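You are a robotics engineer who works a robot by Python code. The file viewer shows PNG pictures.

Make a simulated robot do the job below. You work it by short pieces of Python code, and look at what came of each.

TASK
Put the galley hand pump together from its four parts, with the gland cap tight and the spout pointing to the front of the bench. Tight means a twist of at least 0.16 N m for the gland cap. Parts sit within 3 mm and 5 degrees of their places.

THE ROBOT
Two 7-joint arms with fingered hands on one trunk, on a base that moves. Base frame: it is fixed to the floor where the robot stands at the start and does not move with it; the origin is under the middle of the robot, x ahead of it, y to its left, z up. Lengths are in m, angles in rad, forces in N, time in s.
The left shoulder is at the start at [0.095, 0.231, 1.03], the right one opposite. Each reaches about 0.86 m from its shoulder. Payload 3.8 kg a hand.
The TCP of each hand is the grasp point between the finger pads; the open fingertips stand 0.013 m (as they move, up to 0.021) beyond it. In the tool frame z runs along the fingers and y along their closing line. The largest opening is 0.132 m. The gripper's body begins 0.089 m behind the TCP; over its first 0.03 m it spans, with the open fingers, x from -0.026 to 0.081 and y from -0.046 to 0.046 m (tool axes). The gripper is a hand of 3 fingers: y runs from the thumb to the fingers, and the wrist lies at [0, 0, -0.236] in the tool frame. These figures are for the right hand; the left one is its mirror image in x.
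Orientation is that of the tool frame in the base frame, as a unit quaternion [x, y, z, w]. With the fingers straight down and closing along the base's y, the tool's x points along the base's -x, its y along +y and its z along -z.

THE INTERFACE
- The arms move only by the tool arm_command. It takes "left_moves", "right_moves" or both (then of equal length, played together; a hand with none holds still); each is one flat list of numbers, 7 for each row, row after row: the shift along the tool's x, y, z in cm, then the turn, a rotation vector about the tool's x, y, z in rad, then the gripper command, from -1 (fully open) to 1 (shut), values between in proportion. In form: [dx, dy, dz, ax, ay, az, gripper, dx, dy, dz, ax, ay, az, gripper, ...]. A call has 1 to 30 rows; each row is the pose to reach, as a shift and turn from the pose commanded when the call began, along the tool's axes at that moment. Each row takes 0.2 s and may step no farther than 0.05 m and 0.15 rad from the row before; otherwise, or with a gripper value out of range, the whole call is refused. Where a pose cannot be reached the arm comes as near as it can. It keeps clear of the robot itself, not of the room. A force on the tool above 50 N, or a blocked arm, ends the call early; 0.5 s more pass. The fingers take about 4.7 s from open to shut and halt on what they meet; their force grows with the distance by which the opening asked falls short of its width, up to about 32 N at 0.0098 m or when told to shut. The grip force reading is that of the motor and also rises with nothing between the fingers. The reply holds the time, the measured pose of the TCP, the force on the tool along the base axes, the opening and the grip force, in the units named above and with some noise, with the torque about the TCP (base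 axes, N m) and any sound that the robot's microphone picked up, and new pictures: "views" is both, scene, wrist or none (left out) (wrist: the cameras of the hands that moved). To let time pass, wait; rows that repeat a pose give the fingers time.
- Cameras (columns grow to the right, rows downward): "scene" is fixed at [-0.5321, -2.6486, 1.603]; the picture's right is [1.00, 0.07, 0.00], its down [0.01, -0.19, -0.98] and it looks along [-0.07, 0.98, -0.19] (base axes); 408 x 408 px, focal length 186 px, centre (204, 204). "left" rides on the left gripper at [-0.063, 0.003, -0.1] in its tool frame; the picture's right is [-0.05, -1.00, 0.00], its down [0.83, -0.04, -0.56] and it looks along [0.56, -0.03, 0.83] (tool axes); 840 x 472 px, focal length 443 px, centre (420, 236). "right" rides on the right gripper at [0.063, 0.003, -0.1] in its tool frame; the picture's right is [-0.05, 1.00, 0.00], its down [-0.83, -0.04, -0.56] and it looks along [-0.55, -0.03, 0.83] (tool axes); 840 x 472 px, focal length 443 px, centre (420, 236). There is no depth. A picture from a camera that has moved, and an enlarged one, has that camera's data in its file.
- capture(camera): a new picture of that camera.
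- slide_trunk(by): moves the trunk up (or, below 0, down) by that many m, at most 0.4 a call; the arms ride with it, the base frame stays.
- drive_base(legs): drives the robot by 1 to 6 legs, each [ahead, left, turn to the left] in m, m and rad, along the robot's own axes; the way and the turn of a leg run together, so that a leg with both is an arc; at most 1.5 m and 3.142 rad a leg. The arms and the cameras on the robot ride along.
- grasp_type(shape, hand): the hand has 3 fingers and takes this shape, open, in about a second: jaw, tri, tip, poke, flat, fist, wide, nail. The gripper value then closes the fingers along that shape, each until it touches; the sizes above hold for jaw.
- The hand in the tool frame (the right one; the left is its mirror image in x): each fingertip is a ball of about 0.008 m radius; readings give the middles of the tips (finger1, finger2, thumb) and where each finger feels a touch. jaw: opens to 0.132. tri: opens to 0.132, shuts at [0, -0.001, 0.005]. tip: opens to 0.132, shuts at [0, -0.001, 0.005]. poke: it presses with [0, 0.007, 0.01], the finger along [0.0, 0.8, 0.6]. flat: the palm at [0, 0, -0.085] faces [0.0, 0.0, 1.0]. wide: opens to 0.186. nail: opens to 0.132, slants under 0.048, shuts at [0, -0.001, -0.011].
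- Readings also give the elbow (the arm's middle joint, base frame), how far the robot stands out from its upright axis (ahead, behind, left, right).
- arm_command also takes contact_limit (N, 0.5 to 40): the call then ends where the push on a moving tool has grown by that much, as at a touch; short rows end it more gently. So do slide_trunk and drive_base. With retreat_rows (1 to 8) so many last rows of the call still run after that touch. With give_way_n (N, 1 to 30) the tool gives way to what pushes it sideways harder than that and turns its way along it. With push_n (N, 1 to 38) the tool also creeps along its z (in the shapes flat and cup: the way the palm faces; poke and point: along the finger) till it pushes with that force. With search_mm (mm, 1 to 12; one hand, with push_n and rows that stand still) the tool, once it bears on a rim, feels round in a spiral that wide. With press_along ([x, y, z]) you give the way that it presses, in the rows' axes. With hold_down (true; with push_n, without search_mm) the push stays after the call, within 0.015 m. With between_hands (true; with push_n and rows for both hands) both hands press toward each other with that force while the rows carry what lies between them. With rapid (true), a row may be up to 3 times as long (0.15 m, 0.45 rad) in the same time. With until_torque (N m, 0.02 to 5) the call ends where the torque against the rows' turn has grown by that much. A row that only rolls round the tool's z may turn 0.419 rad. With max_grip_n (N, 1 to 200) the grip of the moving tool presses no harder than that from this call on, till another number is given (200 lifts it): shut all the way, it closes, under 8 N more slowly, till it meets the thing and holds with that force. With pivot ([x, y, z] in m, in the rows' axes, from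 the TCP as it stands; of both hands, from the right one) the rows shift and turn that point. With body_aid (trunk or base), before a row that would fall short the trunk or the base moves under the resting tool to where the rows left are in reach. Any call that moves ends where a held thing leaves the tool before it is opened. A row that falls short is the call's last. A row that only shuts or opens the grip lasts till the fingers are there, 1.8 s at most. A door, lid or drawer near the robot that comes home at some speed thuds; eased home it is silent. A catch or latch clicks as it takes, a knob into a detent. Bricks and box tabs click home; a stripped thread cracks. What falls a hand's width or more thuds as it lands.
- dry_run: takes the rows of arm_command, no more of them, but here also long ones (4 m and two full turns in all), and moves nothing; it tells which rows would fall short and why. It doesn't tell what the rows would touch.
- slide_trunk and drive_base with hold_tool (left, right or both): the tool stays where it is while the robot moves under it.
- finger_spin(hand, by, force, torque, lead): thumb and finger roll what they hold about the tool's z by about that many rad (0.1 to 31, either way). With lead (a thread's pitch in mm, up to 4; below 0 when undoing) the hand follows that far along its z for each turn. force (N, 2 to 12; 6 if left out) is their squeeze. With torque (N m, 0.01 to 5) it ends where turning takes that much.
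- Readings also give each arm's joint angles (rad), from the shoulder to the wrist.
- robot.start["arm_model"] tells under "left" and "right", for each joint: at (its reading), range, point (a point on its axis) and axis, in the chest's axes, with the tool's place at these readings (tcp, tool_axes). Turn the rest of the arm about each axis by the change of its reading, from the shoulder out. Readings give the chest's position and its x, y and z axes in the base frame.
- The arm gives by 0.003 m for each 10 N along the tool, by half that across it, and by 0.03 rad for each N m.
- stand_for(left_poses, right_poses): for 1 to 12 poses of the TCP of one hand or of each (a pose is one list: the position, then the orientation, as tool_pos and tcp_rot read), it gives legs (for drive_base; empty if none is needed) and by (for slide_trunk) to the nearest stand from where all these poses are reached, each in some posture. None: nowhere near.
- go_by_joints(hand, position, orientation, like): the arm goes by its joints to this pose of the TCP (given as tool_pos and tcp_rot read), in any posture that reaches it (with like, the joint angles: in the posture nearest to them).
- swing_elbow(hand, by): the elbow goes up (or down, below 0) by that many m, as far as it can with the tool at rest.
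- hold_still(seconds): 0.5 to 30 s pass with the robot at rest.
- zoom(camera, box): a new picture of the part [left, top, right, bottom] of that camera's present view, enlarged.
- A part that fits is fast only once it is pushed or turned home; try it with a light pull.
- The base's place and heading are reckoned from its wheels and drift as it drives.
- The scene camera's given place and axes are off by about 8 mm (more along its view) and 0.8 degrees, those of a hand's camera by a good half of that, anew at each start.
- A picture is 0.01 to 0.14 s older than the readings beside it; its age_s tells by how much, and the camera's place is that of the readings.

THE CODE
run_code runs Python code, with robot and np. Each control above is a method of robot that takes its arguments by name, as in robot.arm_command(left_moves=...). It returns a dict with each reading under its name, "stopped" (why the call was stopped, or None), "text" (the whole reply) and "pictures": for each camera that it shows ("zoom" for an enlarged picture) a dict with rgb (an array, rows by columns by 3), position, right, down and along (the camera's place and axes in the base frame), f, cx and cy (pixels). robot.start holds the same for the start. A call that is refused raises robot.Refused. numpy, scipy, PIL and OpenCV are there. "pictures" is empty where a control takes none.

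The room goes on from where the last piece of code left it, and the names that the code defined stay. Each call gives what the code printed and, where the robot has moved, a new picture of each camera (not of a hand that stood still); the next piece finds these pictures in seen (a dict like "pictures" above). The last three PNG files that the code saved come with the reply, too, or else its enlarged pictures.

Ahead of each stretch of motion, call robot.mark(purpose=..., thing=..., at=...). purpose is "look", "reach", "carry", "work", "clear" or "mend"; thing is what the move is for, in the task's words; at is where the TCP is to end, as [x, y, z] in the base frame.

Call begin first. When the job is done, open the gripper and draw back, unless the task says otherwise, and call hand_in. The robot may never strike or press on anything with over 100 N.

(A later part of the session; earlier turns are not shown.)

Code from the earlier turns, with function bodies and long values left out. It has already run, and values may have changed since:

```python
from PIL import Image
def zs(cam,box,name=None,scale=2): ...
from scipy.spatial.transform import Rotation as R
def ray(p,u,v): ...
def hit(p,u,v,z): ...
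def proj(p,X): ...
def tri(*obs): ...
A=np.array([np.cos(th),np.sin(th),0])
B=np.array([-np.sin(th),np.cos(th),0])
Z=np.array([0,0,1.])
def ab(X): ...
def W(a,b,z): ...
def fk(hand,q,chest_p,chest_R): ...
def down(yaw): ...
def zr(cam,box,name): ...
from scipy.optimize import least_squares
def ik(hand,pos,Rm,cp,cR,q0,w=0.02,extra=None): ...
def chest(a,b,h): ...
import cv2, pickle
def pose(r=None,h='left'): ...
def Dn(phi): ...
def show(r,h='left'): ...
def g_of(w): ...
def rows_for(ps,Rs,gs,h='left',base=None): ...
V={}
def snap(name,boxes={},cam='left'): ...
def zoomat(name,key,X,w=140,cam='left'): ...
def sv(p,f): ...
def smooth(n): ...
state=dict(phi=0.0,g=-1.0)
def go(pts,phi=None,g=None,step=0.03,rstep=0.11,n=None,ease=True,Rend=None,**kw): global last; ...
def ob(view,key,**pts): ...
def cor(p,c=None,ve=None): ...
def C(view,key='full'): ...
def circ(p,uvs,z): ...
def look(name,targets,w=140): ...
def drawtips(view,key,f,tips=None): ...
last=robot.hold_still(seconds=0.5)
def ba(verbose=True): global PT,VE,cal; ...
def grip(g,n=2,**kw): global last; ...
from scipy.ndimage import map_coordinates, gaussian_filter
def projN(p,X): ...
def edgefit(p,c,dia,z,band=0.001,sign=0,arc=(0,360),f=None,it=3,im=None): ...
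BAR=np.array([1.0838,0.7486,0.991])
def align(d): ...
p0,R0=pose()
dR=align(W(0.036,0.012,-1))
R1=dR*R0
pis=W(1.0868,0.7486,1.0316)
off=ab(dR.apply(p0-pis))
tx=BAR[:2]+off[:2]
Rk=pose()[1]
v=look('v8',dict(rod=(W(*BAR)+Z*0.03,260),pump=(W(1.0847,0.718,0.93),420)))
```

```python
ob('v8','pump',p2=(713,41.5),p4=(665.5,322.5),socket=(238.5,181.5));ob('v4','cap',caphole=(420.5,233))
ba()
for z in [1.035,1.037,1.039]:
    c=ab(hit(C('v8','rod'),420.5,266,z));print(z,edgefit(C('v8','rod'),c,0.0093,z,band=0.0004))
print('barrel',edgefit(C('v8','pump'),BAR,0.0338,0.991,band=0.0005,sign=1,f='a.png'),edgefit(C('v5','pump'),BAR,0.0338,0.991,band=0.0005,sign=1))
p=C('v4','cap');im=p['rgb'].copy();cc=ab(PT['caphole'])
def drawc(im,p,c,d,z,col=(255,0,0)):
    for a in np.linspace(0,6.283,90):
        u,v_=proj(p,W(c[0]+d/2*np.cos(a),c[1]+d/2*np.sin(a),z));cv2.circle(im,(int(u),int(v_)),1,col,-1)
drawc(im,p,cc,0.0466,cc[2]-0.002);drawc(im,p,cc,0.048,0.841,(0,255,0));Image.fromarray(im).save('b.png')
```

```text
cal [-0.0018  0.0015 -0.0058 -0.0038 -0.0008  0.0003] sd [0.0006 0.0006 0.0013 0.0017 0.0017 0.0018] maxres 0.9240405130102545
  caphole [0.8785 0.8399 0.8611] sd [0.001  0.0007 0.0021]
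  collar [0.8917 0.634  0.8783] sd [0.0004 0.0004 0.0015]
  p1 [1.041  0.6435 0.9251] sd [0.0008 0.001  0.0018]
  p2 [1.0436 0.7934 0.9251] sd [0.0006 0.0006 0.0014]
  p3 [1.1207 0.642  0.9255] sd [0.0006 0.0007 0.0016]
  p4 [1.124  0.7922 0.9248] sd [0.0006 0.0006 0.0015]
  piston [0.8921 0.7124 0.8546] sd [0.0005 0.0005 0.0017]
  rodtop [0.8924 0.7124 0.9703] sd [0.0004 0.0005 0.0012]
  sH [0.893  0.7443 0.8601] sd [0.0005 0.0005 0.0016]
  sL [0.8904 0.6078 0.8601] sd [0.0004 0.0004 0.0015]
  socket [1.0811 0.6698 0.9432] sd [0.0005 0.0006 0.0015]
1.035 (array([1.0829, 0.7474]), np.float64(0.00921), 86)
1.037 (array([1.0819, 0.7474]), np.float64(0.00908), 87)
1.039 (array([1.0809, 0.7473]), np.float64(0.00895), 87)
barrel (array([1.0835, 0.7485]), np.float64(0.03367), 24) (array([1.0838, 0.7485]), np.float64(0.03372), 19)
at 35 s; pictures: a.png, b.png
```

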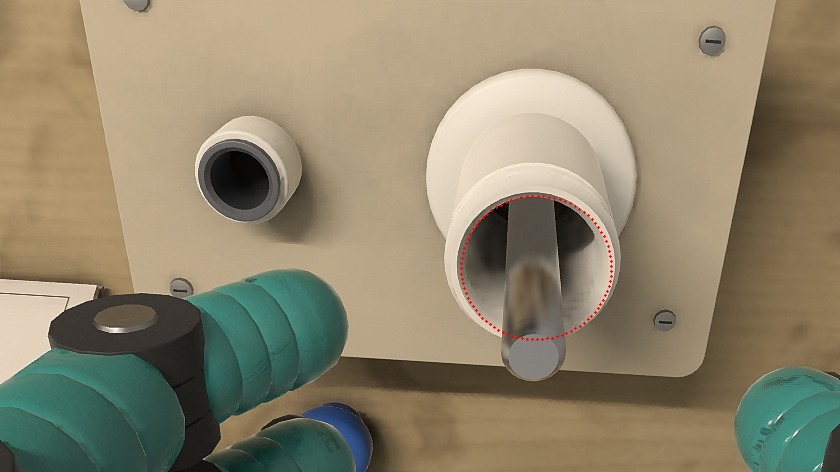

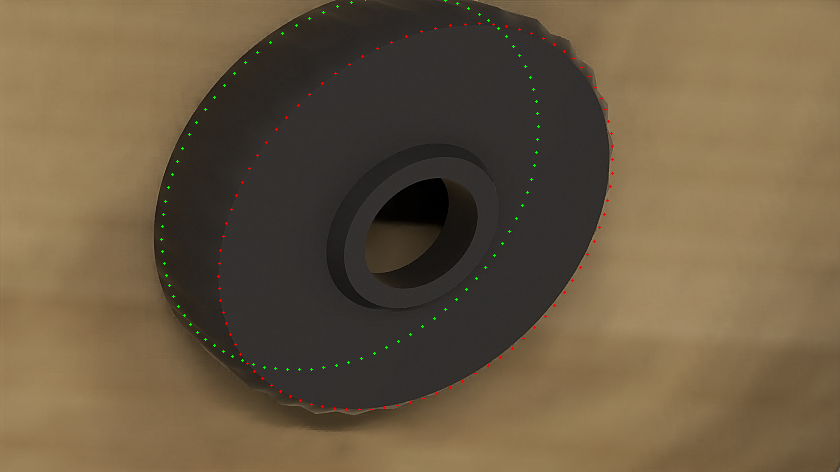

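```python
ROD=np.array([1.0832,0.7474,1.0345])
robot.mark(purpose='reach',thing='gland cap',at=list(W(0.8785,0.840,0.856)))
go([(0.99,0.79,1.075),(0.8785,0.840,1.02),(0.8785,0.840,0.895)],phi=4.30,g=g_of(0.068),n=15)
v=look('v9',dict(cap=(PT['caphole']-Z*0.005,340)));sv(v['cap'],'a.png')
```

```text
t 39.0 stopped: None | ab [0.8783 0.8391 0.8949] phi -1.987 zaxis [-0.0056 -0.0006 -1.    ] F [0.1 1.2 0.3] M [-0.034  0.012  0.01 ] w 0.0667 gf 0.0
   q [2.091, 2.187, -2.175, 1.866, -1.454, 1.243, 2.742] elbow [0.594 0.814 1.227] tips [[-0.012, 0.0419, 0.005], [0.0122, 0.0405, 0.0056], [-0.0005, -0.043, 0.004]]
    left joints allow a turn about the tool's z of [5.76, -0.175]
at 39 s; pictures: scene, left, a.png
```

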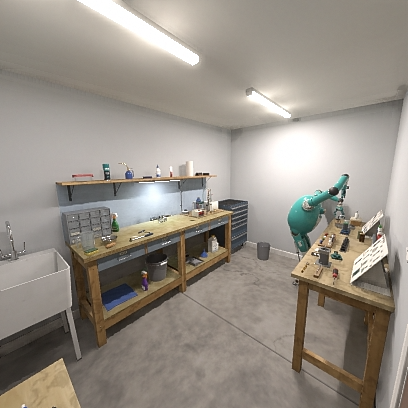

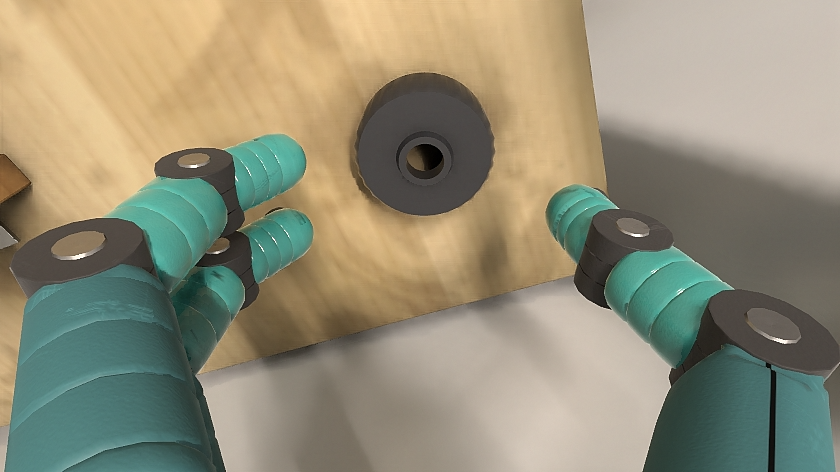

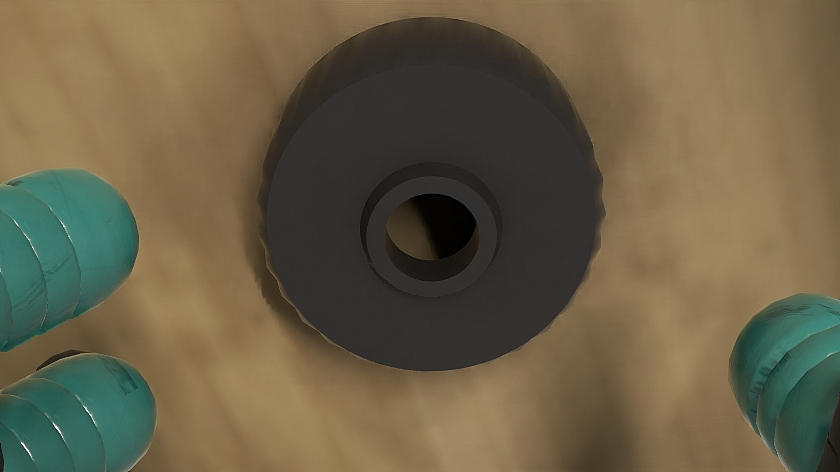

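```python
ob('v9','cap',caphole=(432,237.5));ba()
p=C('v9','cap');im=p['rgb'].copy();cc=ab(PT['caphole'])
drawc(im,p,cc,0.0462,cc[2]-0.0025);drawc(im,p,cc,0.048,0.840,(0,255,0));Image.fromarray(im).save('b.png')
print(circ(p,[(385,236),(479,239),(431,193.5),(433,282)],cc[2]))
```

```text
cal [-0.002   0.0017 -0.0051 -0.0032 -0.0007 -0.    ] sd [0.0004 0.0006 0.0011 0.0016 0.0014 0.0017] maxres 0.8718734289458325
  caphole [0.8788 0.8396 0.8607] sd [0.0008 0.0005 0.002 ]
  collar [0.8919 0.6339 0.8785] sd [0.0003 0.0004 0.0015]
  p1 [1.0412 0.6433 0.9246] sd [0.0008 0.001  0.0017]
  p2 [1.0439 0.7932 0.9245] sd [0.0006 0.0004 0.0013]
  p3 [1.1211 0.6418 0.9249] sd [0.0006 0.0006 0.0015]
  p4 [1.1243 0.792  0.9241] sd [0.0006 0.0005 0.0014]
  piston [0.8922 0.7121 0.8548] sd [0.0004 0.0003 0.0016]
  rodtop [0.8926 0.7121 0.9704] sd [0.0004 0.0004 0.0012]
  sH [0.8931 0.7439 0.8603] sd [0.0005 0.0003 0.0016]
  sL [0.8907 0.6077 0.8602] sd [0.0003 0.0004 0.0015]
  socket [1.0815 0.6696 0.9427] sd [0.0005 0.0005 0.0014]
(array([0.8788, 0.8397]), np.float64(0.01328), np.float64(6e-05))
at 39 s; pictures: b.png
```

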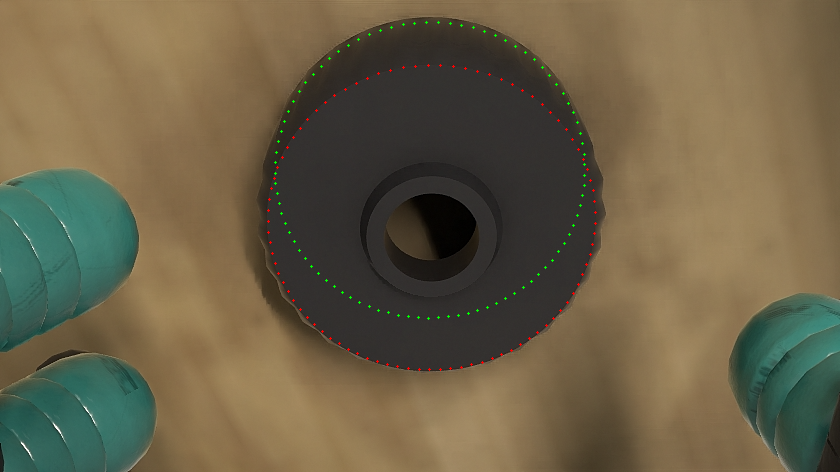

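```python
yt=ab(Dn(4.30).apply([0,1,0]));c=cc[:2]-0.0007*yt[:2]
go([(*c,0.8555)],g=g_of(0.060),n=5)
grip(1.0,2,max_grip_n=20)
v=look('v10',dict(cap=(PT['caphole']-Z*0.005,400)));sv(v['cap'],'a.png')
```

```text
t 40.3 stopped: None | ab [0.8794 0.8389 0.8578] phi -1.976 zaxis [-0.0007  0.0056 -1.    ] F [0.4 0.6 0.7] M [-0.006  0.008 -0.02 ] w 0.0609 gf 0.0
   q [1.913, 2.105, -2.175, 1.855, -1.429, 1.044, 2.756] elbow [0.617 0.814 1.242] tips [[-0.0114, 0.0387, 0.0052], [0.012, 0.0378, 0.0048], [0.0002, -0.0404, 0.0047]]
    left joints allow a turn about the tool's z of [5.76, -0.175]
t 41.9 stopped: None | ab [0.8794 0.8389 0.858 ] phi -1.976 zaxis [-0.0007  0.0056 -1.    ] F [ 0.1 -0.2  0. ] M [-0.02  0.01  0.01] w 0.0418 gf 20.3
   q [1.913, 2.107, -2.175, 1.857, -1.429, 1.045, 2.756] elbow [0.617 0.814 1.242] tips [[-0.0119, 0.0282, 0.0054], [0.0117, 0.0277, 0.0053], [0.0, -0.0281, 0.0028]]
    left_mean force [0.12, 0.01, -0.03]
    left_touch [[-0.0089, 0.0232, 0.0053], [0.0098, 0.0228, 0.0053], [0.0003, -0.0229, 0.0042]]
    right_mean force [0.04, 0.11, -0.17]
    left joints allow a turn about the tool's z of [5.76, -0.175]
at 42 s; pictures: scene, left, a.png
```

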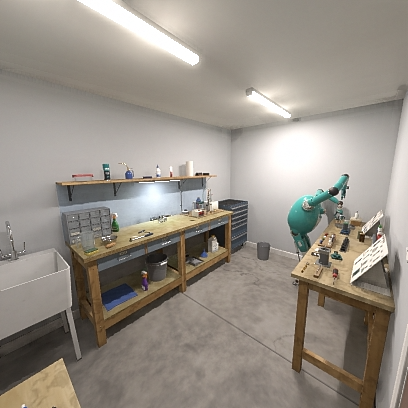

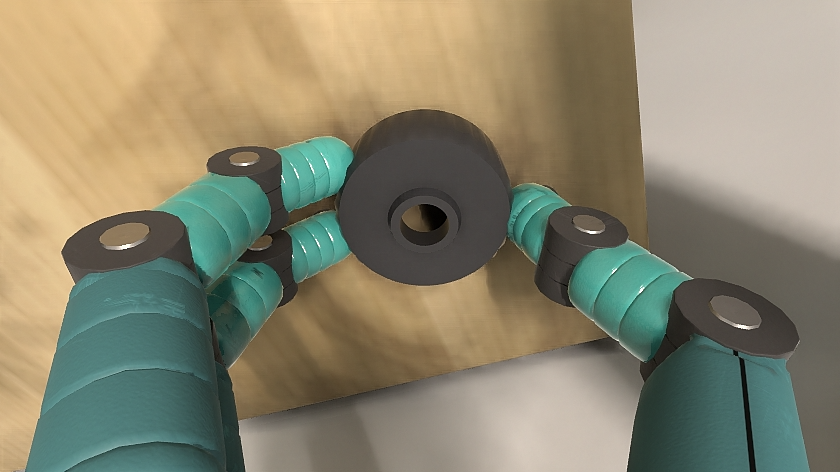

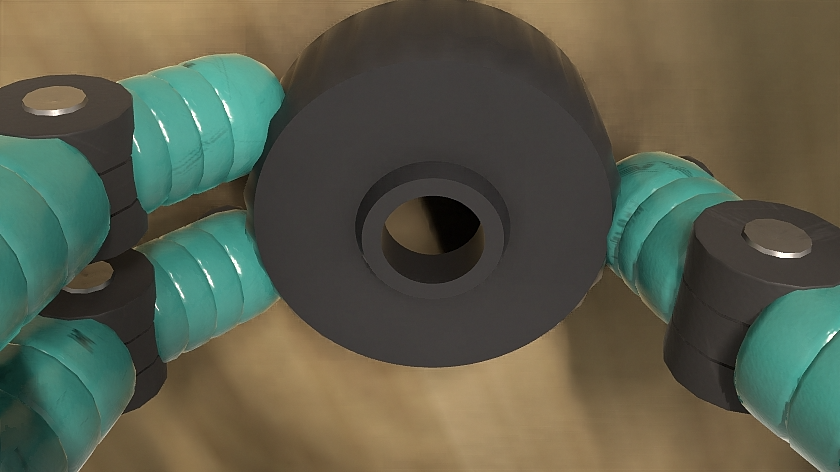

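```python
robot.mark(purpose='carry',thing='gland cap',at=list(W(1.0838,0.748,1.0)))
go([(0.8794,0.8389,0.99),(0.97,0.80,1.085),(1.0838,0.7475,1.068)],n=16)
v=look('v11',dict(cap=(pose()[0]-Z*0.005,360),pump=(W(1.0847,0.7485,0.94),500)));sv(v['cap'],'a.png');sv(v['pump'],'b.png')
```

```text
t 45.6 stopped: None | ab [1.0818 0.7494 1.0667] phi -1.985 zaxis [ 0.0028  0.0003 -1.    ] F [ 0.6 -0.3 -0.6] M [-0.002 -0.014  0.02 ] w 0.0418 gf 20.5
   q [2.066, 1.58, -1.7, 1.34, -1.241, 1.63, 2.892] elbow [0.784 0.767 1.276] tips [[-0.0119, 0.0282, 0.0054], [0.0117, 0.0277, 0.0053], [0.0, -0.0281, 0.0028]]
    left_touch [[-0.0088, 0.0232, 0.0049], [0.01, 0.023, 0.0054], [0.0004, -0.0227, 0.0039]]
    left joints allow a turn about the tool's z of [5.934, 0.0]
at 46 s; pictures: scene, left, a.png, b.png
```

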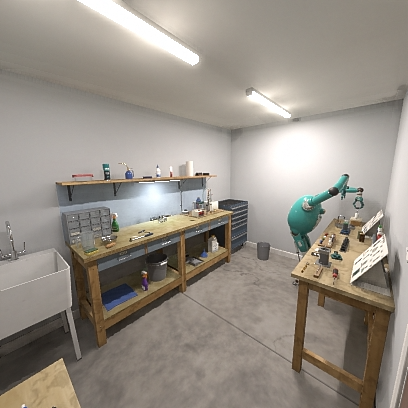

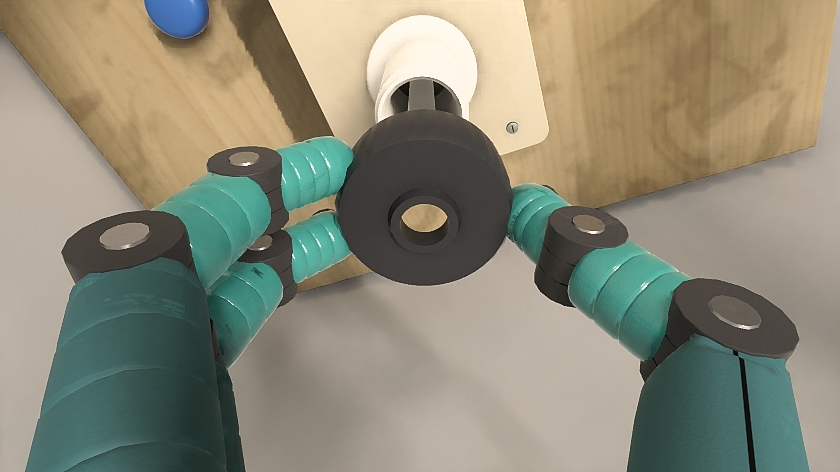

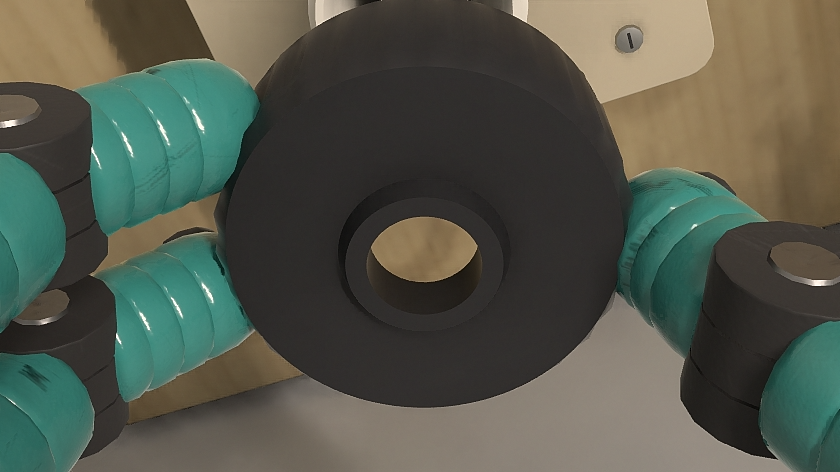

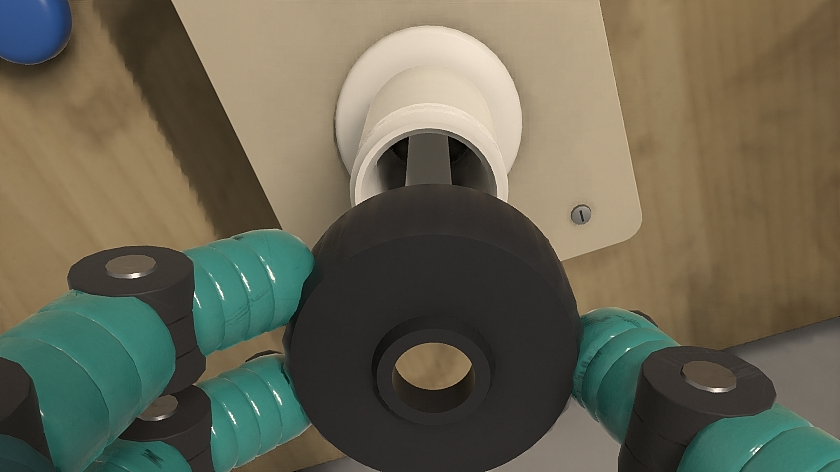

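```python
V['v11']['knob']=robot.zoom(camera='left',box=[110,0,250,79])['pictures']['zoom']
zoomat('v11','barrel',W(1.0838,0.7485,0.97),200)
ob('v11','pump',p2=(581.5,216));ob('v11','cap',p2=(630,40.5));ba(False)
print('barrel',edgefit(C('v11','barrel'),BAR,0.0338,0.991,band=0.0006,sign=1,arc=(170,320),f='b.png'), circ(C('v11','pump'),[(361,178),(430,128),(496,178)],0.991))
def posefit(p,c0,circles,n0=(0,0),free='pose',band=0.0008,f=None):
    """circles: (dia,h,sign,arc). pose: centre in ab + tilt (na,nb)"""
    G=gaussian_filter(p['rgb'].astype(float).mean(2),0.8);x=np.r_[c0,n0];circles=[list(c) for c in circles]
    def frame(x):
        n=W(x[3],x[4],1);n/=np.linalg.norm(n);e1=A-n*(A@n);e1/=np.linalg.norm(e1);return W(*x[:3]),e1,np.cross(n,e1),n
    for it in range(4):
        o,e1,e2,n=frame(x);E=[]
        for ci,(d,h,sg,arc) in enumerate(circles):
            for a in np.radians(np.linspace(*arc,70)):
                rs=d/2+np.linspace(-band,band,41);uv=projN(p,o+h*n+np.outer(rs,np.cos(a)*e1+np.sin(a)*e2))
                if uv.min()<1 or uv[:,0].max()>G.shape[1]-2 or uv[:,1].max()>G.shape[0]-2: continue
                g=np.gradient(map_coordinates(G,[uv[:,1]-.5,uv[:,0]-.5],order=1));g=np.abs(g) if sg==0 else sg*g;i=g.argmax()
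                if 0<i<40 and g[i]>0.1: E.append((ci,ray(p,*uv[i])[1]))
        idx=np.array([e[0] for e in E]);D=np.array([e[1] for e in E])
        def res(x,cs):
            o,e1,e2,n=frame(x);h=cs[idx,1];oc=o+np.outer(h,n);t=((oc-p['position'])@n)/(D@n)
            return np.linalg.norm(p['position']+D*t[:,None]-oc,axis=1)-cs[idx,0]/2
        cs=np.array([c[:2] for c in circles])
        if free=='pose':
            so=least_squares(lambda y:res(y,cs),x,loss='cauchy',f_scale=0.00007,x_scale=[.001]*3+[.03]*2);x=so.x
        else:
            def un(y):
                c2=cs.copy();c2[:,0]=y[2:2+len(cs)];c2[1:,1]=y[2+len(cs):];return np.r_[y[:2],x[2:]],c2
            so=least_squares(lambda y:res(*un(y)),np.r_[x[:2],cs[:,0],cs[1:,1]],loss='cauchy',f_scale=0.00007,x_scale=.001);x,c2=un(so.x)
            for c,k in zip(circles,c2): c[:2]=k
        band*=0.7
    if f:
        im=np.clip(p['rgb']*1.5,0,255).astype(np.uint8);o,e1,e2,n=frame(x)
        for d,h,sg,arc in circles:
            for a in np.radians(np.linspace(*arc,70)):
                u,v_=proj(p,o+h*n+d/2*(np.cos(a)*e1+np.sin(a)*e2));cv2.circle(im,(int(u),int(v_)),1,(255,0,0),-1)
        Image.fromarray(im).save(f)
    return x,circles,(int((np.abs(so.fun)<0.00015).sum()),len(so.fun))
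cs0=[(0.0133,0,0,(0,360)),(0.0184,0,-1,(170,320)),(0.0462,-0.0025,1,(10,120)),(0.0462,-0.0025,-1,(200,290)),(0.049,-0.0207,1,(200,290))]
x,CAPC,n=posefit(C('v9','cap'),ab(PT['caphole']),cs0,free='shape');print(x,[np.array(c[:2]) for c in CAPC],n)
for vw in ['v10','v11']:
    p0=ab(V[vw]['pose'][0]);c0=ab(hit(C(vw,'cap'),*{'v10':(433,239.5),'v11':(424,265.5)}[vw],p0[2]+0.003))
    x,_,n=posefit(C(vw,'cap'),c0,CAPC,f='a.png');print(vw,x,n,'rel',x[:3]-p0)
```

```text
barrel (array([1.0831, 0.7467]), np.float64(0.03045), 90) (array([1.0836, 0.7477]), np.float64(0.03502), np.float64(0.0))
[0.8789 0.8398 0.8606 0.     0.    ] [array([0.0133, 0.    ]), array([ 0.0182, -0.    ]), array([ 0.0468, -0.0029]), array([ 0.0464, -0.0028]), array([ 0.0494, -0.0214])] (343, 346)
v10 [ 0.879   0.8391  0.8612  0.0045 -0.0113] (305, 306) rel [-0.0003  0.0001  0.0032]
v11 [ 1.0831  0.7488  1.0724 -0.0011 -0.0056] (248, 256) rel [ 0.0013 -0.0006  0.0057]
at 46 s; pictures: b.png, a.png
```

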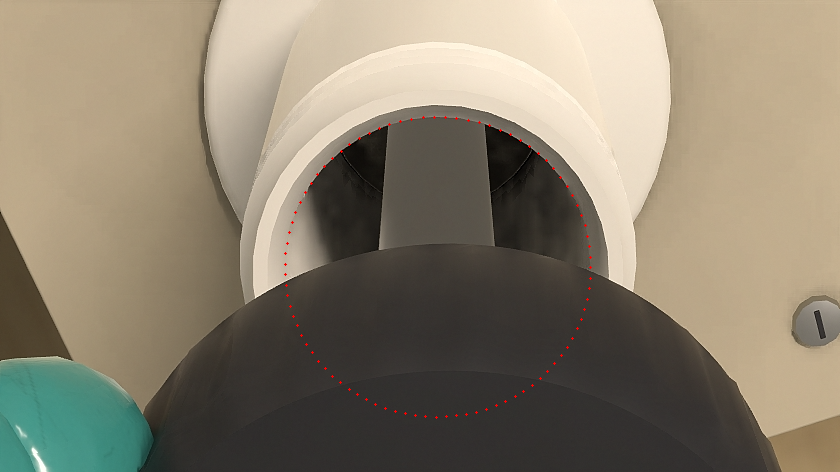

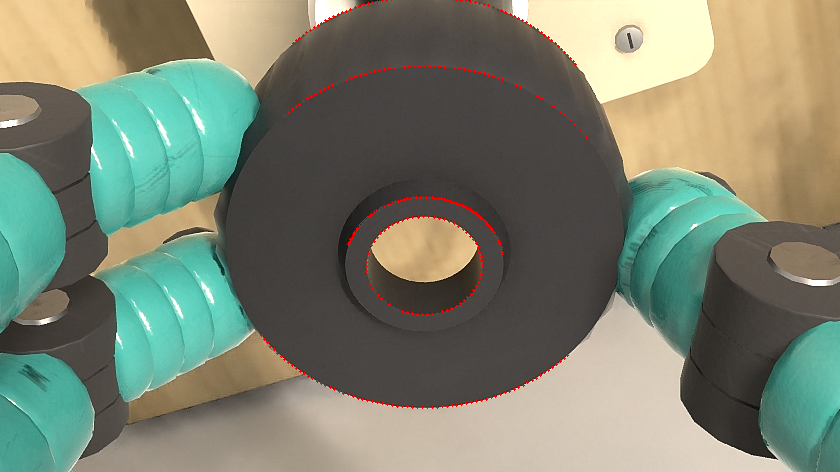

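```python
def camM(p): return np.array([p['right'],p['down'],p['along']]).T
_p0,_R0=V['v10']['pose'];_c=V['v10']['full'];MNT_R=_R0.inv()*R.from_matrix(camM(_c));MNT_p=_R0.inv().apply(_c['position']-_p0)
mr=[];mp=[]
for k in ['v0','v1','v3','v10']:
    a_,b_=V[k]['pose'];c_=V[k]['full'];mr.append(b_.inv()*R.from_matrix(camM(c_)));mp.append(b_.inv().apply(c_['position']-a_))
print(np.array(mp));MNT_R=R.concatenate(mr).mean();MNT_p=np.mean(mp,0)
def tcp_from(c):
    Rm=R.from_matrix(camM(c))*MNT_R.inv();return c['position']-Rm.apply(MNT_p),Rm
def refresh():
    p,Rm=tcp_from(robot.capture(camera='left')['pictures']['left'])
    last['left_tool_pos']=list(p);last['left_tcp_rot']=list(Rm.as_quat());print('now',ab(p),ab(Rm.apply([0,0,1])));return ab(p)
pn=refresh()
tx=pn[:2]+np.array([1.0835,0.7477])-np.array([1.0831,0.7488])
go([(*tx,1.055),(*tx,1.018)],n=12,ease=False,contact_limit=4)
v=look('v12',dict(cap=(pose()[0]-Z*0.005,360)));sv(v['cap'],'a.png');refresh()
```

```text
[[-0.0619  0.0043 -0.1003]
 [-0.0617  0.0035 -0.1003]
 [-0.0609  0.0045 -0.0987]
 [-0.0627  0.0021 -0.0984]]
now [1.082  0.7483 1.0682] [ 0.0052 -0.0006 -1.    ]
t 48.5 stopped: None | ab [1.0824 0.7476 1.0172] phi -1.983 zaxis [-0.0009 -0.0044 -1.    ] F [-0.3 -0.1  0.9] M [-0.014  0.002  0.02 ] w 0.0418 gf 20.2
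   q [1.969, 1.585, -1.716, 1.396, -1.241, 1.511, 2.906] elbow [0.783 0.774 1.262] tips [[-0.0119, 0.0282, 0.0054], [0.0117, 0.0277, 0.0053], [0.0, -0.0281, 0.0028]]
    left_touch [[-0.0094, 0.022, 0.0043], [0.0108, 0.0229, 0.0045], [0.0007, -0.0233, 0.0038]]
    left joints allow a turn about the tool's z of [5.934, 0.0]
now [1.0825 0.7473 1.0175] [-0.0007 -0.0053 -1.    ]
at 48 s; pictures: scene, left, a.png
```

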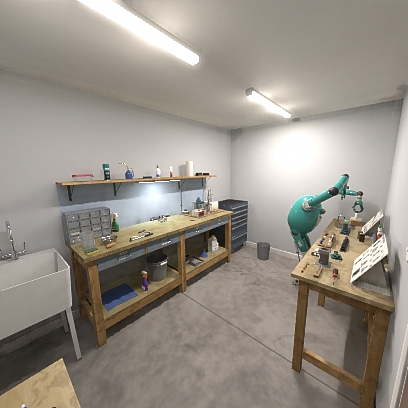

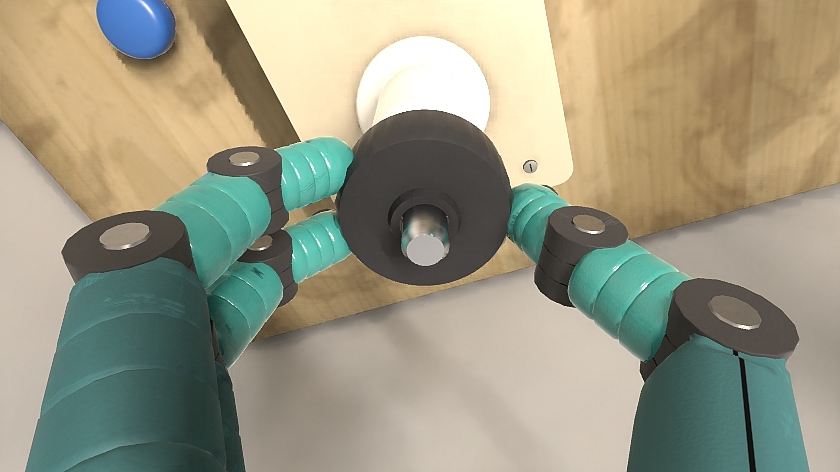

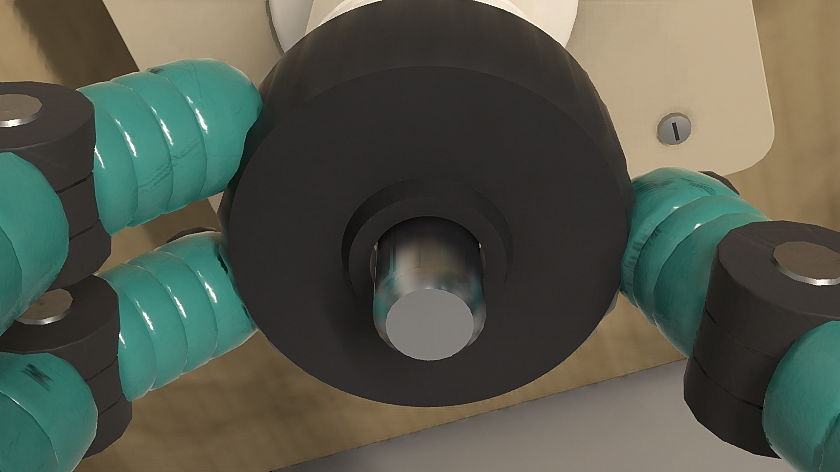

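```python
V['v12']['knob']=robot.zoom(camera='left',box=[65,0,205,79])['pictures']['zoom']
ob('v12','cap',p2=(675.5,131))
go([(1.0832,0.7477,1.012),(1.0834,0.7478,0.990)],n=14,ease=False,contact_limit=4)
v=look('v13',dict(cap=(pose()[0]-Z*0.005,400)));sv(v['cap'],'a.png');refresh()
print(last['text'])
```

```text
t 51.0 stopped: stopped in row 10 (left hand): the force on the tool changed by as much as was asked; the commanded pose now lies on the row's line, as far along as the tool got | ab [1.0828 0.7483 1.0036] phi -1.985 zaxis [-0.0025 -0.0031 -1.    ] F [-1.9 -1.6  0.4] M [0.046 0.022 0.03 ] w 0.0415 gf 20.2
   q [1.939, 1.58, -1.717, 1.401, -1.243, 1.48, 2.908] elbow [0.784 0.774 1.258] tips [[-0.0119, 0.0282, 0.0054], [0.0117, 0.0277, 0.0053], [0.0002, -0.0293, 0.0041]]
    left_touch [[-0.0089, 0.0229, 0.0062], [0.0105, 0.0224, 0.0037], [0.0012, -0.0239, 0.0038]]
    left joints allow a turn about the tool's z of [5.934, 0.0]
    stopped in row 10 (left hand) the force on the tool changed by as much as was asked; the commanded pose now lies on the row's line, as far along as the tool got
now [1.0821 0.7458 1.0039] [-0.0029 -0.0061 -1.    ]
t: 51.0
left_tool_pos: [1.3155, -0.0425, 1.0036]
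left_tcp_rot: [0.966, 0.257, -0.002, 0.0]
left_ft_force: [-2.5, -0.2, 0.4]
left_moment: [0.05, -0.01, 0.03]
left_width: 0.0415
left_gripper_force: 20.2
left_shape: tri
left_fingertips: [[-0.0119, 0.0282, 0.0054], [0.0117, 0.0277, 0.0053], [0.0002, -0.0293, 0.0041]]
left_touch: [[-0.0089, 0.0229, 0.0062], [0.0105, 0.0224, 0.0037], [0.0012, -0.0239, 0.0038]]
left_joint angles: [1.939, 1.58, -1.717, 1.401, -1.243, 1.48, 2.908]
left_elbow: [1.0908, 0.1559, 1.2579]
right_tool_pos: [0.8541, -0.4337, 1.2591]
right_tcp_rot: [0.312, 0.95, 0.0, -0.001]
right_ft_force: [-0.2, 0.2, 0.2]
right_moment: [-0.01, -0.03, 0.03]
right_width: 0.1318
right_gripper_force: 0.0
right_shape: jaw
right_fingertips: [[0.0125, 0.0741, 0.0057], [-0.0125, 0.0738, 0.005], [0.0004, -0.0754, 0.0044]]
right_joint angles: [2.32, 1.012, -1.058, 1.67, 2.232, -2.011, -0.162]
right_elbow: [0.6507, -0.5973, 1.3518]
left joints allow a turn about the tool's z of: [5.934, 0.0]
trunk travel left (down, up): [-0.447, 0.034]
robot x, y, heading: [0.6332, -0.1409, -0.637]
stands out: [0.563, 0.28, 0.581, 0.431]
chest position: [0.6388, -0.1443, 1.1528]
chest axes: [[0.7748, -0.5713, -0.2705], [0.5935, 0.8048, 0.0002], [0.2176, -0.1608, 0.9627]]
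stopped in row 10 (left hand): the force on the tool changed by as much as was asked; the commanded pose now lies on the row's line, as far along as the tool got
at 51 s; pictures: scene, left, a.png
```

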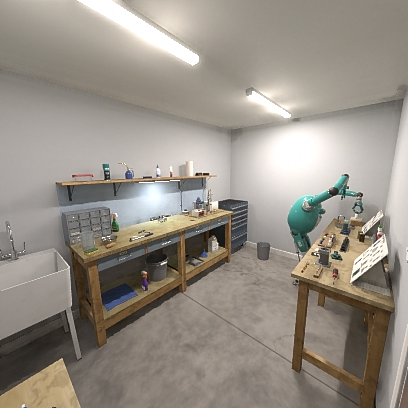

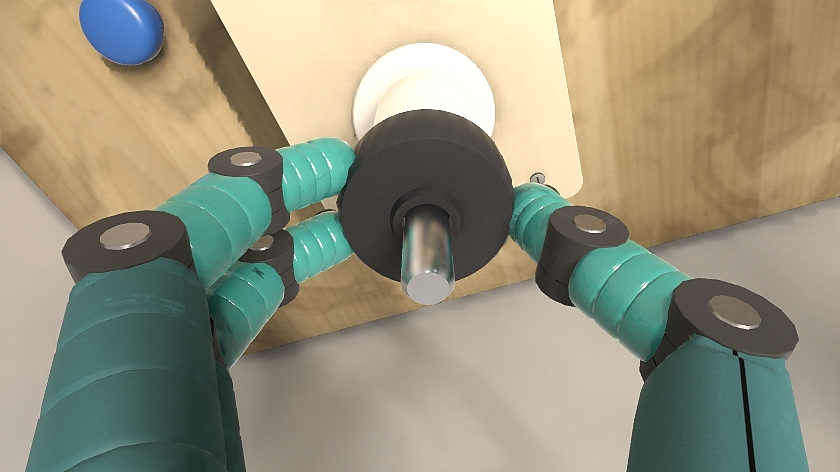

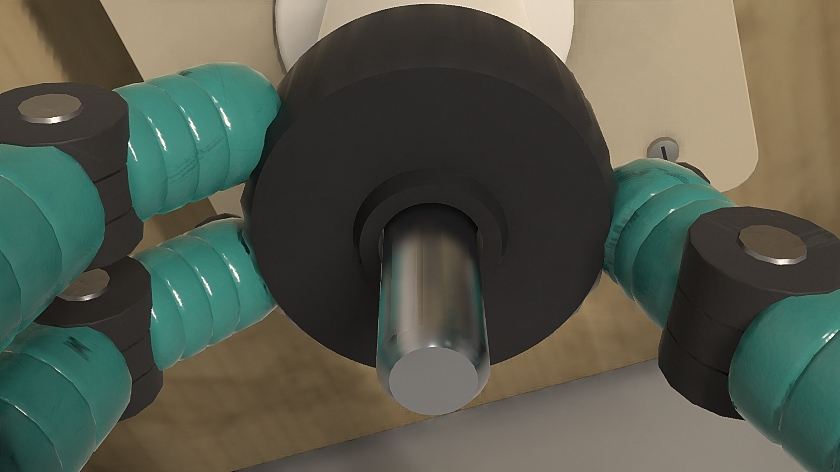

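```python
robot.mark(purpose='work',thing='gland cap',at=list(W(1.083,0.7475,0.997)))
def turn(total,n,**kw):
    global last
    R0=pose()[1];rows=[]
    for i in range(1,n+1): rows+=[0,0,0,0,0,total*i/n,state['g']]
    q0=last['left_joint angles'][6]
    last=robot.arm_command(left_moves=rows,**kw);show(last)
    M=pose()[1].as_matrix();ph=np.arctan2(-M[:,0]@B,-M[:,0]@A);est=state['phi']+last['left_joint angles'][6]-q0
    state['phi']=ph+2*np.pi*np.round((est-ph)/(2*np.pi));print('phi',state['phi'])
turn(2.4,12,push_n=4,until_torque=0.1)
v=look('v14',dict(cap=(pose()[0]-Z*0.005,400)));sv(v['cap'],'a.png')
```

```text
t 53.9 stopped: None | ab [1.0835 0.7483 1.0025] phi 1.892 zaxis [ 0.0013 -0.0025 -1.    ] F [ 1.3 -0.8  4.4] M [ 0.004 -0.022  0.06 ] w 0.0415 gf 20.1
   q [1.775, 1.583, -1.494, 1.407, -1.306, 1.529, 0.52] elbow [0.786 0.778 1.24 ] tips [[-0.0119, 0.0282, 0.0054], [0.0117, 0.0277, 0.0053], [0.0002, -0.0293, 0.0041]]
    left_touch [[-0.0092, 0.0229, 0.0053], [0.0099, 0.0233, 0.0045], [0.0006, -0.024, 0.0043]]
    left joints allow a turn about the tool's z of [3.491, -2.443]
phi 1.8924304360623583
at 54 s; pictures: scene, left, a.png
```

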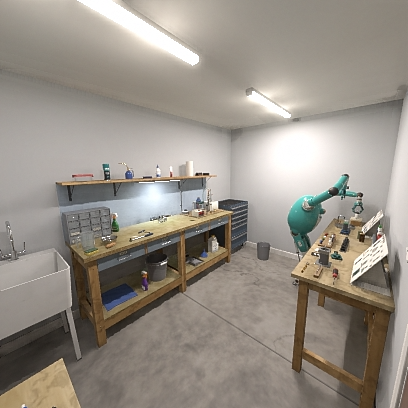

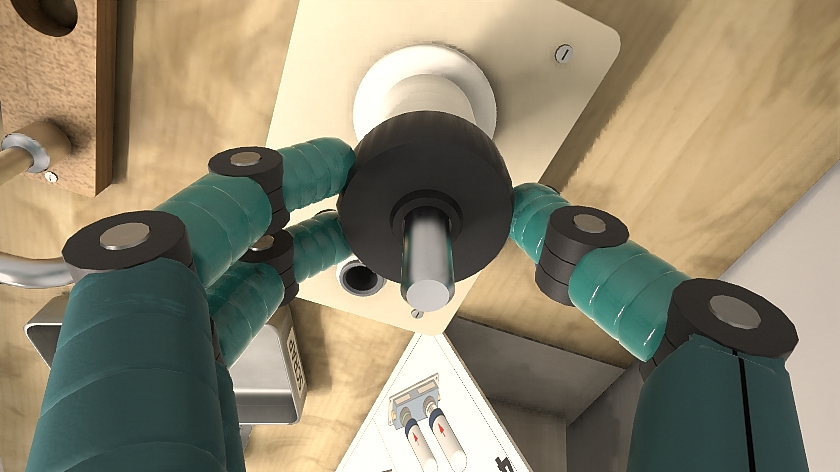

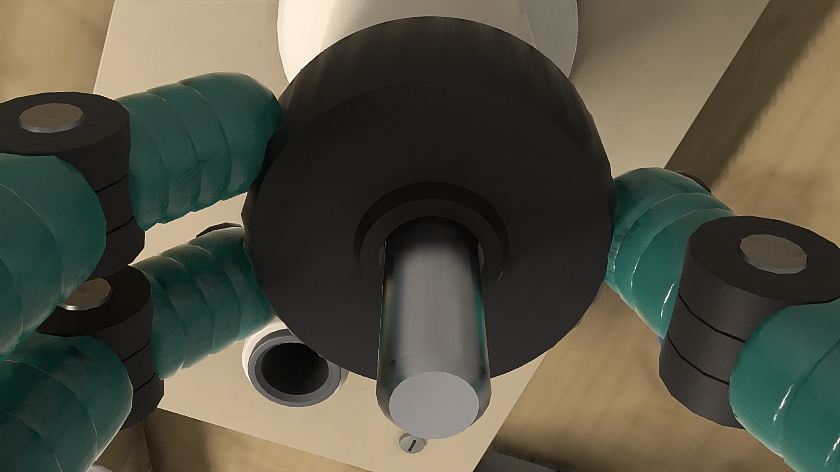

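```python
V['v14']['plate']=robot.zoom(camera='left',box=[490,15,630,94])['pictures']['zoom']
ob('v14','cap',p3=(412.5,444.5))
turn(3.35,22,push_n=4,until_torque=0.1)
v=look('v15',dict(cap=(pose()[0]-Z*0.005,400)));sv(v['cap'],'a.png');sv(V['v14']['plate'],'b.png')
```

```text
t 58.7 stopped: None | ab [1.0835 0.7474 1.0001] phi -1.455 zaxis [ 0.0002 -0.0045 -1.    ] F [-1.4 -3.5  2.5] M [-0.032  0.026  0.06 ] w 0.0418 gf 20.0
   q [1.58, 1.571, -1.227, 1.408, -1.374, 1.595, -2.806] elbow [0.785 0.787 1.222] tips [[-0.0119, 0.0281, 0.0047], [0.0117, 0.0277, 0.0053], [0.0001, -0.03, 0.0039]]
    left_touch [[-0.0092, 0.0229, 0.0036], [0.0102, 0.0225, 0.0046], [0.0001, -0.0238, 0.0042]]
    left joints allow a turn about the tool's z of [0.175, -5.76]
phi -1.454590789949417
at 59 s; pictures: scene, left, a.png, b.png
```

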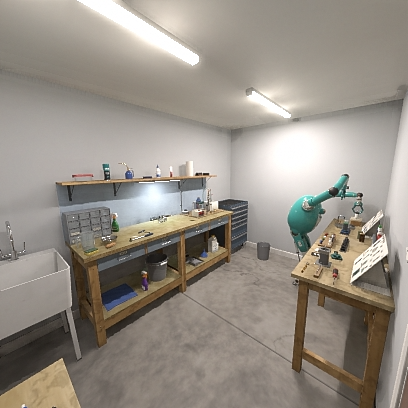

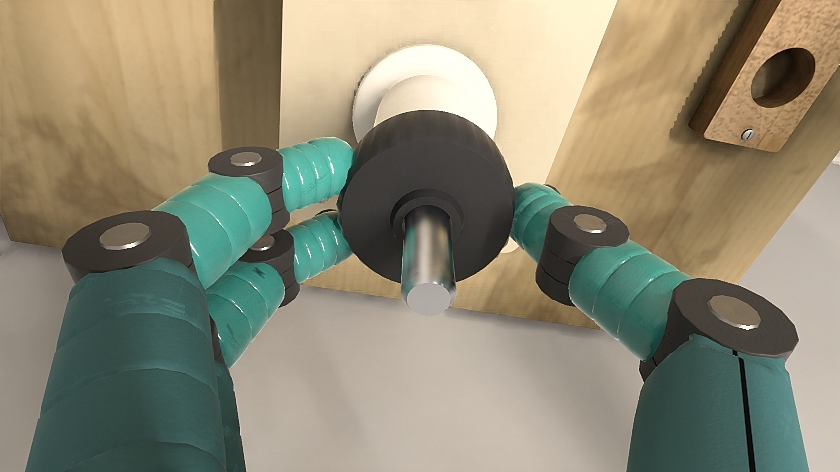

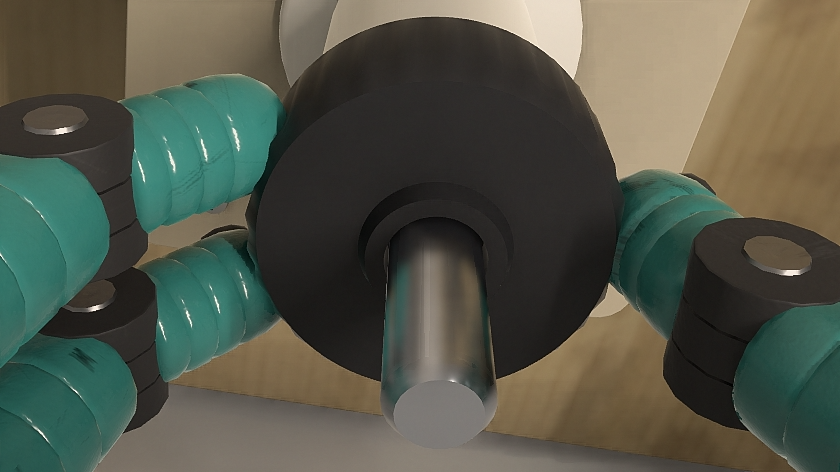

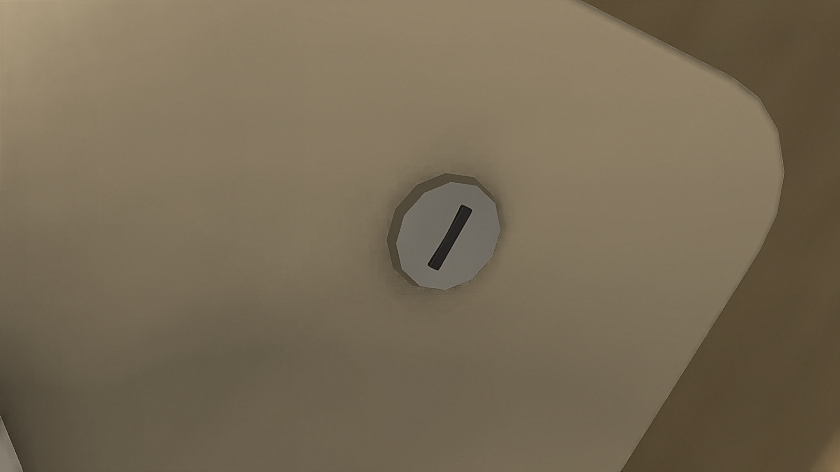

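```python
ob('v14','plate',p4=(450,237.5))
def regrip(back):
    global last
    go_=g_of(0.060);n=int(np.ceil(back/0.39));rows=[0,0,0,0,0,0,go_]
    for i in range(1,n+1): rows+=[0,0,0,0,0,-back*i/n,go_]
    rows+=[0,0,0,0,0,-back,go_]
    last=robot.arm_command(left_moves=rows);state['phi']-=back;state['g']=go_;show(last)
    grip(1.0,2,max_grip_n=20)
regrip(5.6)
turn(5.6,30,push_n=4,until_torque=0.1)
v=look('v16',dict(cap=(pose()[0]-Z*0.005,400)));sv(v['cap'],'a.png')
```

```text
t 63.6 stopped: None | ab [1.0818 0.7476 0.9976] phi -2.133 zaxis [ 0.0001 -0.0028 -1.    ] F [0.7 0.1 0.3] M [0.004 0.028 0.01 ] w 0.0594 gf 0.0
   q [1.677, 1.578, -1.375, 1.41, -1.337, 1.552, 2.787] elbow [0.787 0.781 1.234] tips [[-0.0118, 0.0379, 0.0044], [0.0117, 0.0382, 0.0046], [0.0001, -0.0389, 0.0039]]
    left joints allow a turn about the tool's z of [5.76, -0.175]
t 65.1 stopped: None | ab [1.0814 0.748  0.9971] phi -2.136 zaxis [ 0.0001 -0.0028 -1.    ] F [-1.1  0.7  0.4] M [-0.054 -0.028 -0.04 ] w 0.0418 gf 20.2
   q [1.677, 1.578, -1.375, 1.41, -1.337, 1.55, 2.784] elbow [0.787 0.781 1.234] tips [[-0.0123, 0.0286, 0.0052], [0.012, 0.0285, 0.0047], [0.0007, -0.0291, 0.0044]]
    left_mean force [0.05, 0.23, 0.17]
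    left_touch [[-0.0093, 0.0239, 0.0056], [0.0093, 0.0232, 0.0051], [-0.0014, -0.0234, 0.004]]
    right_mean force [-0.23, 0.13, 0.09]
    left joints allow a turn about the tool's z of [5.76, -0.175]
t 71.6 stopped: None | ab [1.0827 0.748  0.9945] phi -1.451 zaxis [ 0.0018 -0.0008 -1.    ] F [-2.  -1.7  4. ] M [ 0.01 -0.03  0.03] w 0.0412 gf 19.8
   q [1.424, 1.543, -1.025, 1.408, -1.44, 1.642, -2.794] elbow [0.787 0.788 1.208] tips [[-0.0127, 0.0282, 0.0056], [0.012, 0.0285, 0.0047], [0.0007, -0.0291, 0.0044]]
    left_touch [[-0.0093, 0.0242, 0.0052], [0.0103, 0.0235, 0.0053], [-0.0014, -0.0238, 0.0043]]
    left joints allow a turn about the tool's z of [0.175, -5.76]
phi -14.017503676748545
at 72 s; pictures: scene, left, a.png
```

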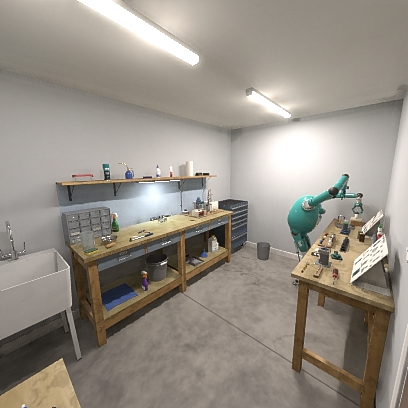

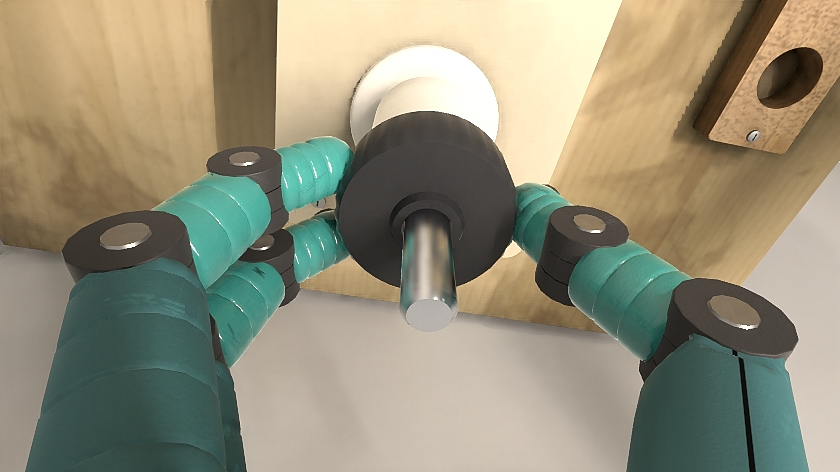

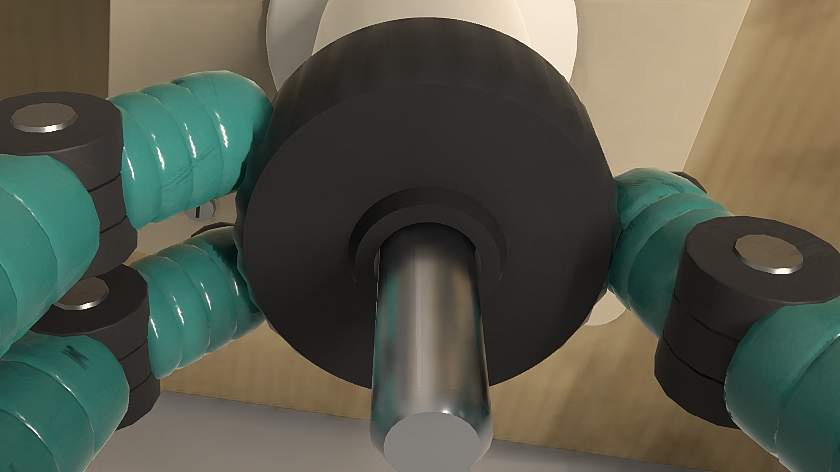

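```python
state['phi']=-1.451
def capfit(vw,f=None,z0=None):
    p=C(vw,'cap');p0,R0=tcp_from(V[vw]['cap']);ph=np.degrees(np.arctan2(*(ab(p['position']-p0)[1::-1])))
    cs=[(0.0468,-0.0029,1,(ph+125,ph+235)),(0.0494,-0.0214,1,(ph-40,ph+40))]
    c0=ab(p0)+[0,0,0.004]
    x,_,n=posefit(p,c0,cs,band=0.002,f=f);return x,n
for vw in ['v13','v14','v15','v16']: print(vw,capfit(vw))
def regrip(back):
    global last
    go_=g_of(0.060);n=int(np.ceil(back/0.39));rows=[0,0,0,0,0,0,go_]
    for i in range(1,n+1): rows+=[0,0,0,0,0,-back*i/n,go_]
    rows+=[0,0,0,0,0,-back,go_]
    last=robot.arm_command(left_moves=rows);state['phi']+=back;state['g']=go_;show(last)
    grip(1.0,2,max_grip_n=20)
regrip(4.6)
turn(3.0,30,push_n=4,until_torque=0.12)
print(last['text'])
v=look('v17',dict(cap=(pose()[0]-Z*0.005,400)));sv(v['cap'],'a.png');print(capfit('v17'))
```

```text
v13 (array([ 1.0828,  0.7463,  1.0082, -0.0025, -0.008 ]), (99, 108))
v14 (array([ 1.083 ,  0.7477,  1.0068, -0.0056,  0.0012]), (112, 126))
v15 (array([ 1.0836,  0.7471,  1.0055,  0.0048, -0.0014]), (117, 126))
v16 (array([ 1.0834,  0.7502,  0.9973, -0.0214,  0.0886]), (75, 78))
t 75.5 stopped: None | ab [1.0825 0.748  0.9916] phi -3.131 zaxis [-0.0019 -0.0006 -1.    ] F [ 0.1  0.1 -0.5] M [-0.006  0.008  0.01 ] w 0.0596 gf 0.1
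   q [1.501, 1.555, -1.145, 1.408, -1.405, 1.606, 1.805] elbow [0.786 0.789 1.215] tips [[-0.0114, 0.0382, 0.005], [0.0113, 0.0358, 0.005], [-0.0003, -0.0389, 0.0036]]
    left joints allow a turn about the tool's z of [4.712, -1.222]
t 77.1 stopped: None | ab [1.0826 0.7483 0.9912] phi -3.131 zaxis [-0.0025  0.0013 -1.    ] F [-0.6  1.4 -0.1] M [-0.01 -0.02  0.01] w 0.0404 gf 20.3
   q [1.501, 1.555, -1.145, 1.407, -1.403, 1.606, 1.799] elbow [0.786 0.789 1.215] tips [[-0.0118, 0.0283, 0.0045], [0.0124, 0.0281, 0.0051], [-0.0001, -0.0291, 0.004]]
    left_mean force [0.03, 0.06, 0.14]
    left_touch [[-0.0091, 0.0224, 0.0051], [0.0099, 0.023, 0.0048], [0.0, -0.0225, 0.0037]]
    right_mean force [0.03, 0.13, 0.12]
    left joints allow a turn about the tool's z of [4.712, -1.222]
t 83.6 stopped: None | ab [1.0833 0.7464 0.9898] phi 0.142 zaxis [ 0.0045 -0.0003 -1.    ] F [ 1.6 -2.7  2.6] M [ 0.006 -0.008  0.04 ] w 0.0412 gf 19.7
   q [1.393, 1.532, -0.991, 1.408, -1.452, 1.642, -1.197] elbow [0.79  0.788 1.2  ] tips [[-0.0118, 0.0283, 0.0045], [0.0124, 0.0281, 0.0051], [-0.0001, -0.0291, 0.004]]
    left_touch [[-0.0093, 0.0228, 0.0051], [0.0101, 0.0236, 0.0048], [0.0, -0.0224, 0.0041]]
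    left joints allow a turn about the tool's z of [1.745, -4.189]
phi 0.14175144890376923
t: 83.6
left_tool_pos: [1.3148, -0.0444, 0.9898]
left_tcp_rot: [0.245, 0.969, -0.001, 0.002]
left_ft_force: [-0.3, -3.1, 2.6]
left_moment: [0.0, -0.01, 0.04]
left_width: 0.0412
left_gripper_force: 19.7
left_shape: tri
left_fingertips: [[-0.0118, 0.0283, 0.0045], [0.0124, 0.0281, 0.0051], [-0.0001, -0.0291, 0.004]]
left_touch: [[-0.0093, 0.0228, 0.0051], [0.0101, 0.0236, 0.0048], [0.0, -0.0224, 0.0041]]
left_joint angles: [1.393, 1.532, -0.991, 1.408, -1.452, 1.642, -1.197]
left_elbow: [1.1035, 0.164, 1.2003]
right_tool_pos: [0.8531, -0.4336, 1.2608]
right_tcp_rot: [0.312, 0.95, 0.0, -0.001]
right_ft_force: [-0.2, -0.9, -0.2]
right_moment: [-0.02, 0.0, 0.03]
right_width: 0.1318
right_gripper_force: 0.1
right_shape: jaw
right_fingertips: [[0.0125, 0.0741, 0.0057], [-0.0125, 0.0738, 0.005], [0.0004, -0.0754, 0.0044]]
right_joint angles: [2.316, 1.012, -1.058, 1.67, 2.231, -2.007, -0.164]
right_elbow: [0.6506, -0.5987, 1.3532]
left joints allow a turn about the tool's z of: [1.745, -4.189]
trunk travel left (down, up): [-0.447, 0.034]
robot x, y, heading: [0.6331, -0.141, -0.637]
stands out: [0.583, 0.28, 0.587, 0.432]
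chest position: [0.6381, -0.1436, 1.1531]
chest axes: [[0.7756, -0.5717, -0.2676], [0.5935, 0.8048, 0.0005], [0.2151, -0.1592, 0.9635]]
(array([1.1016, 0.7503, 1.0028, 0.6577, 0.0932]), (29, 72))
at 84 s; pictures: scene, left, a.png
```

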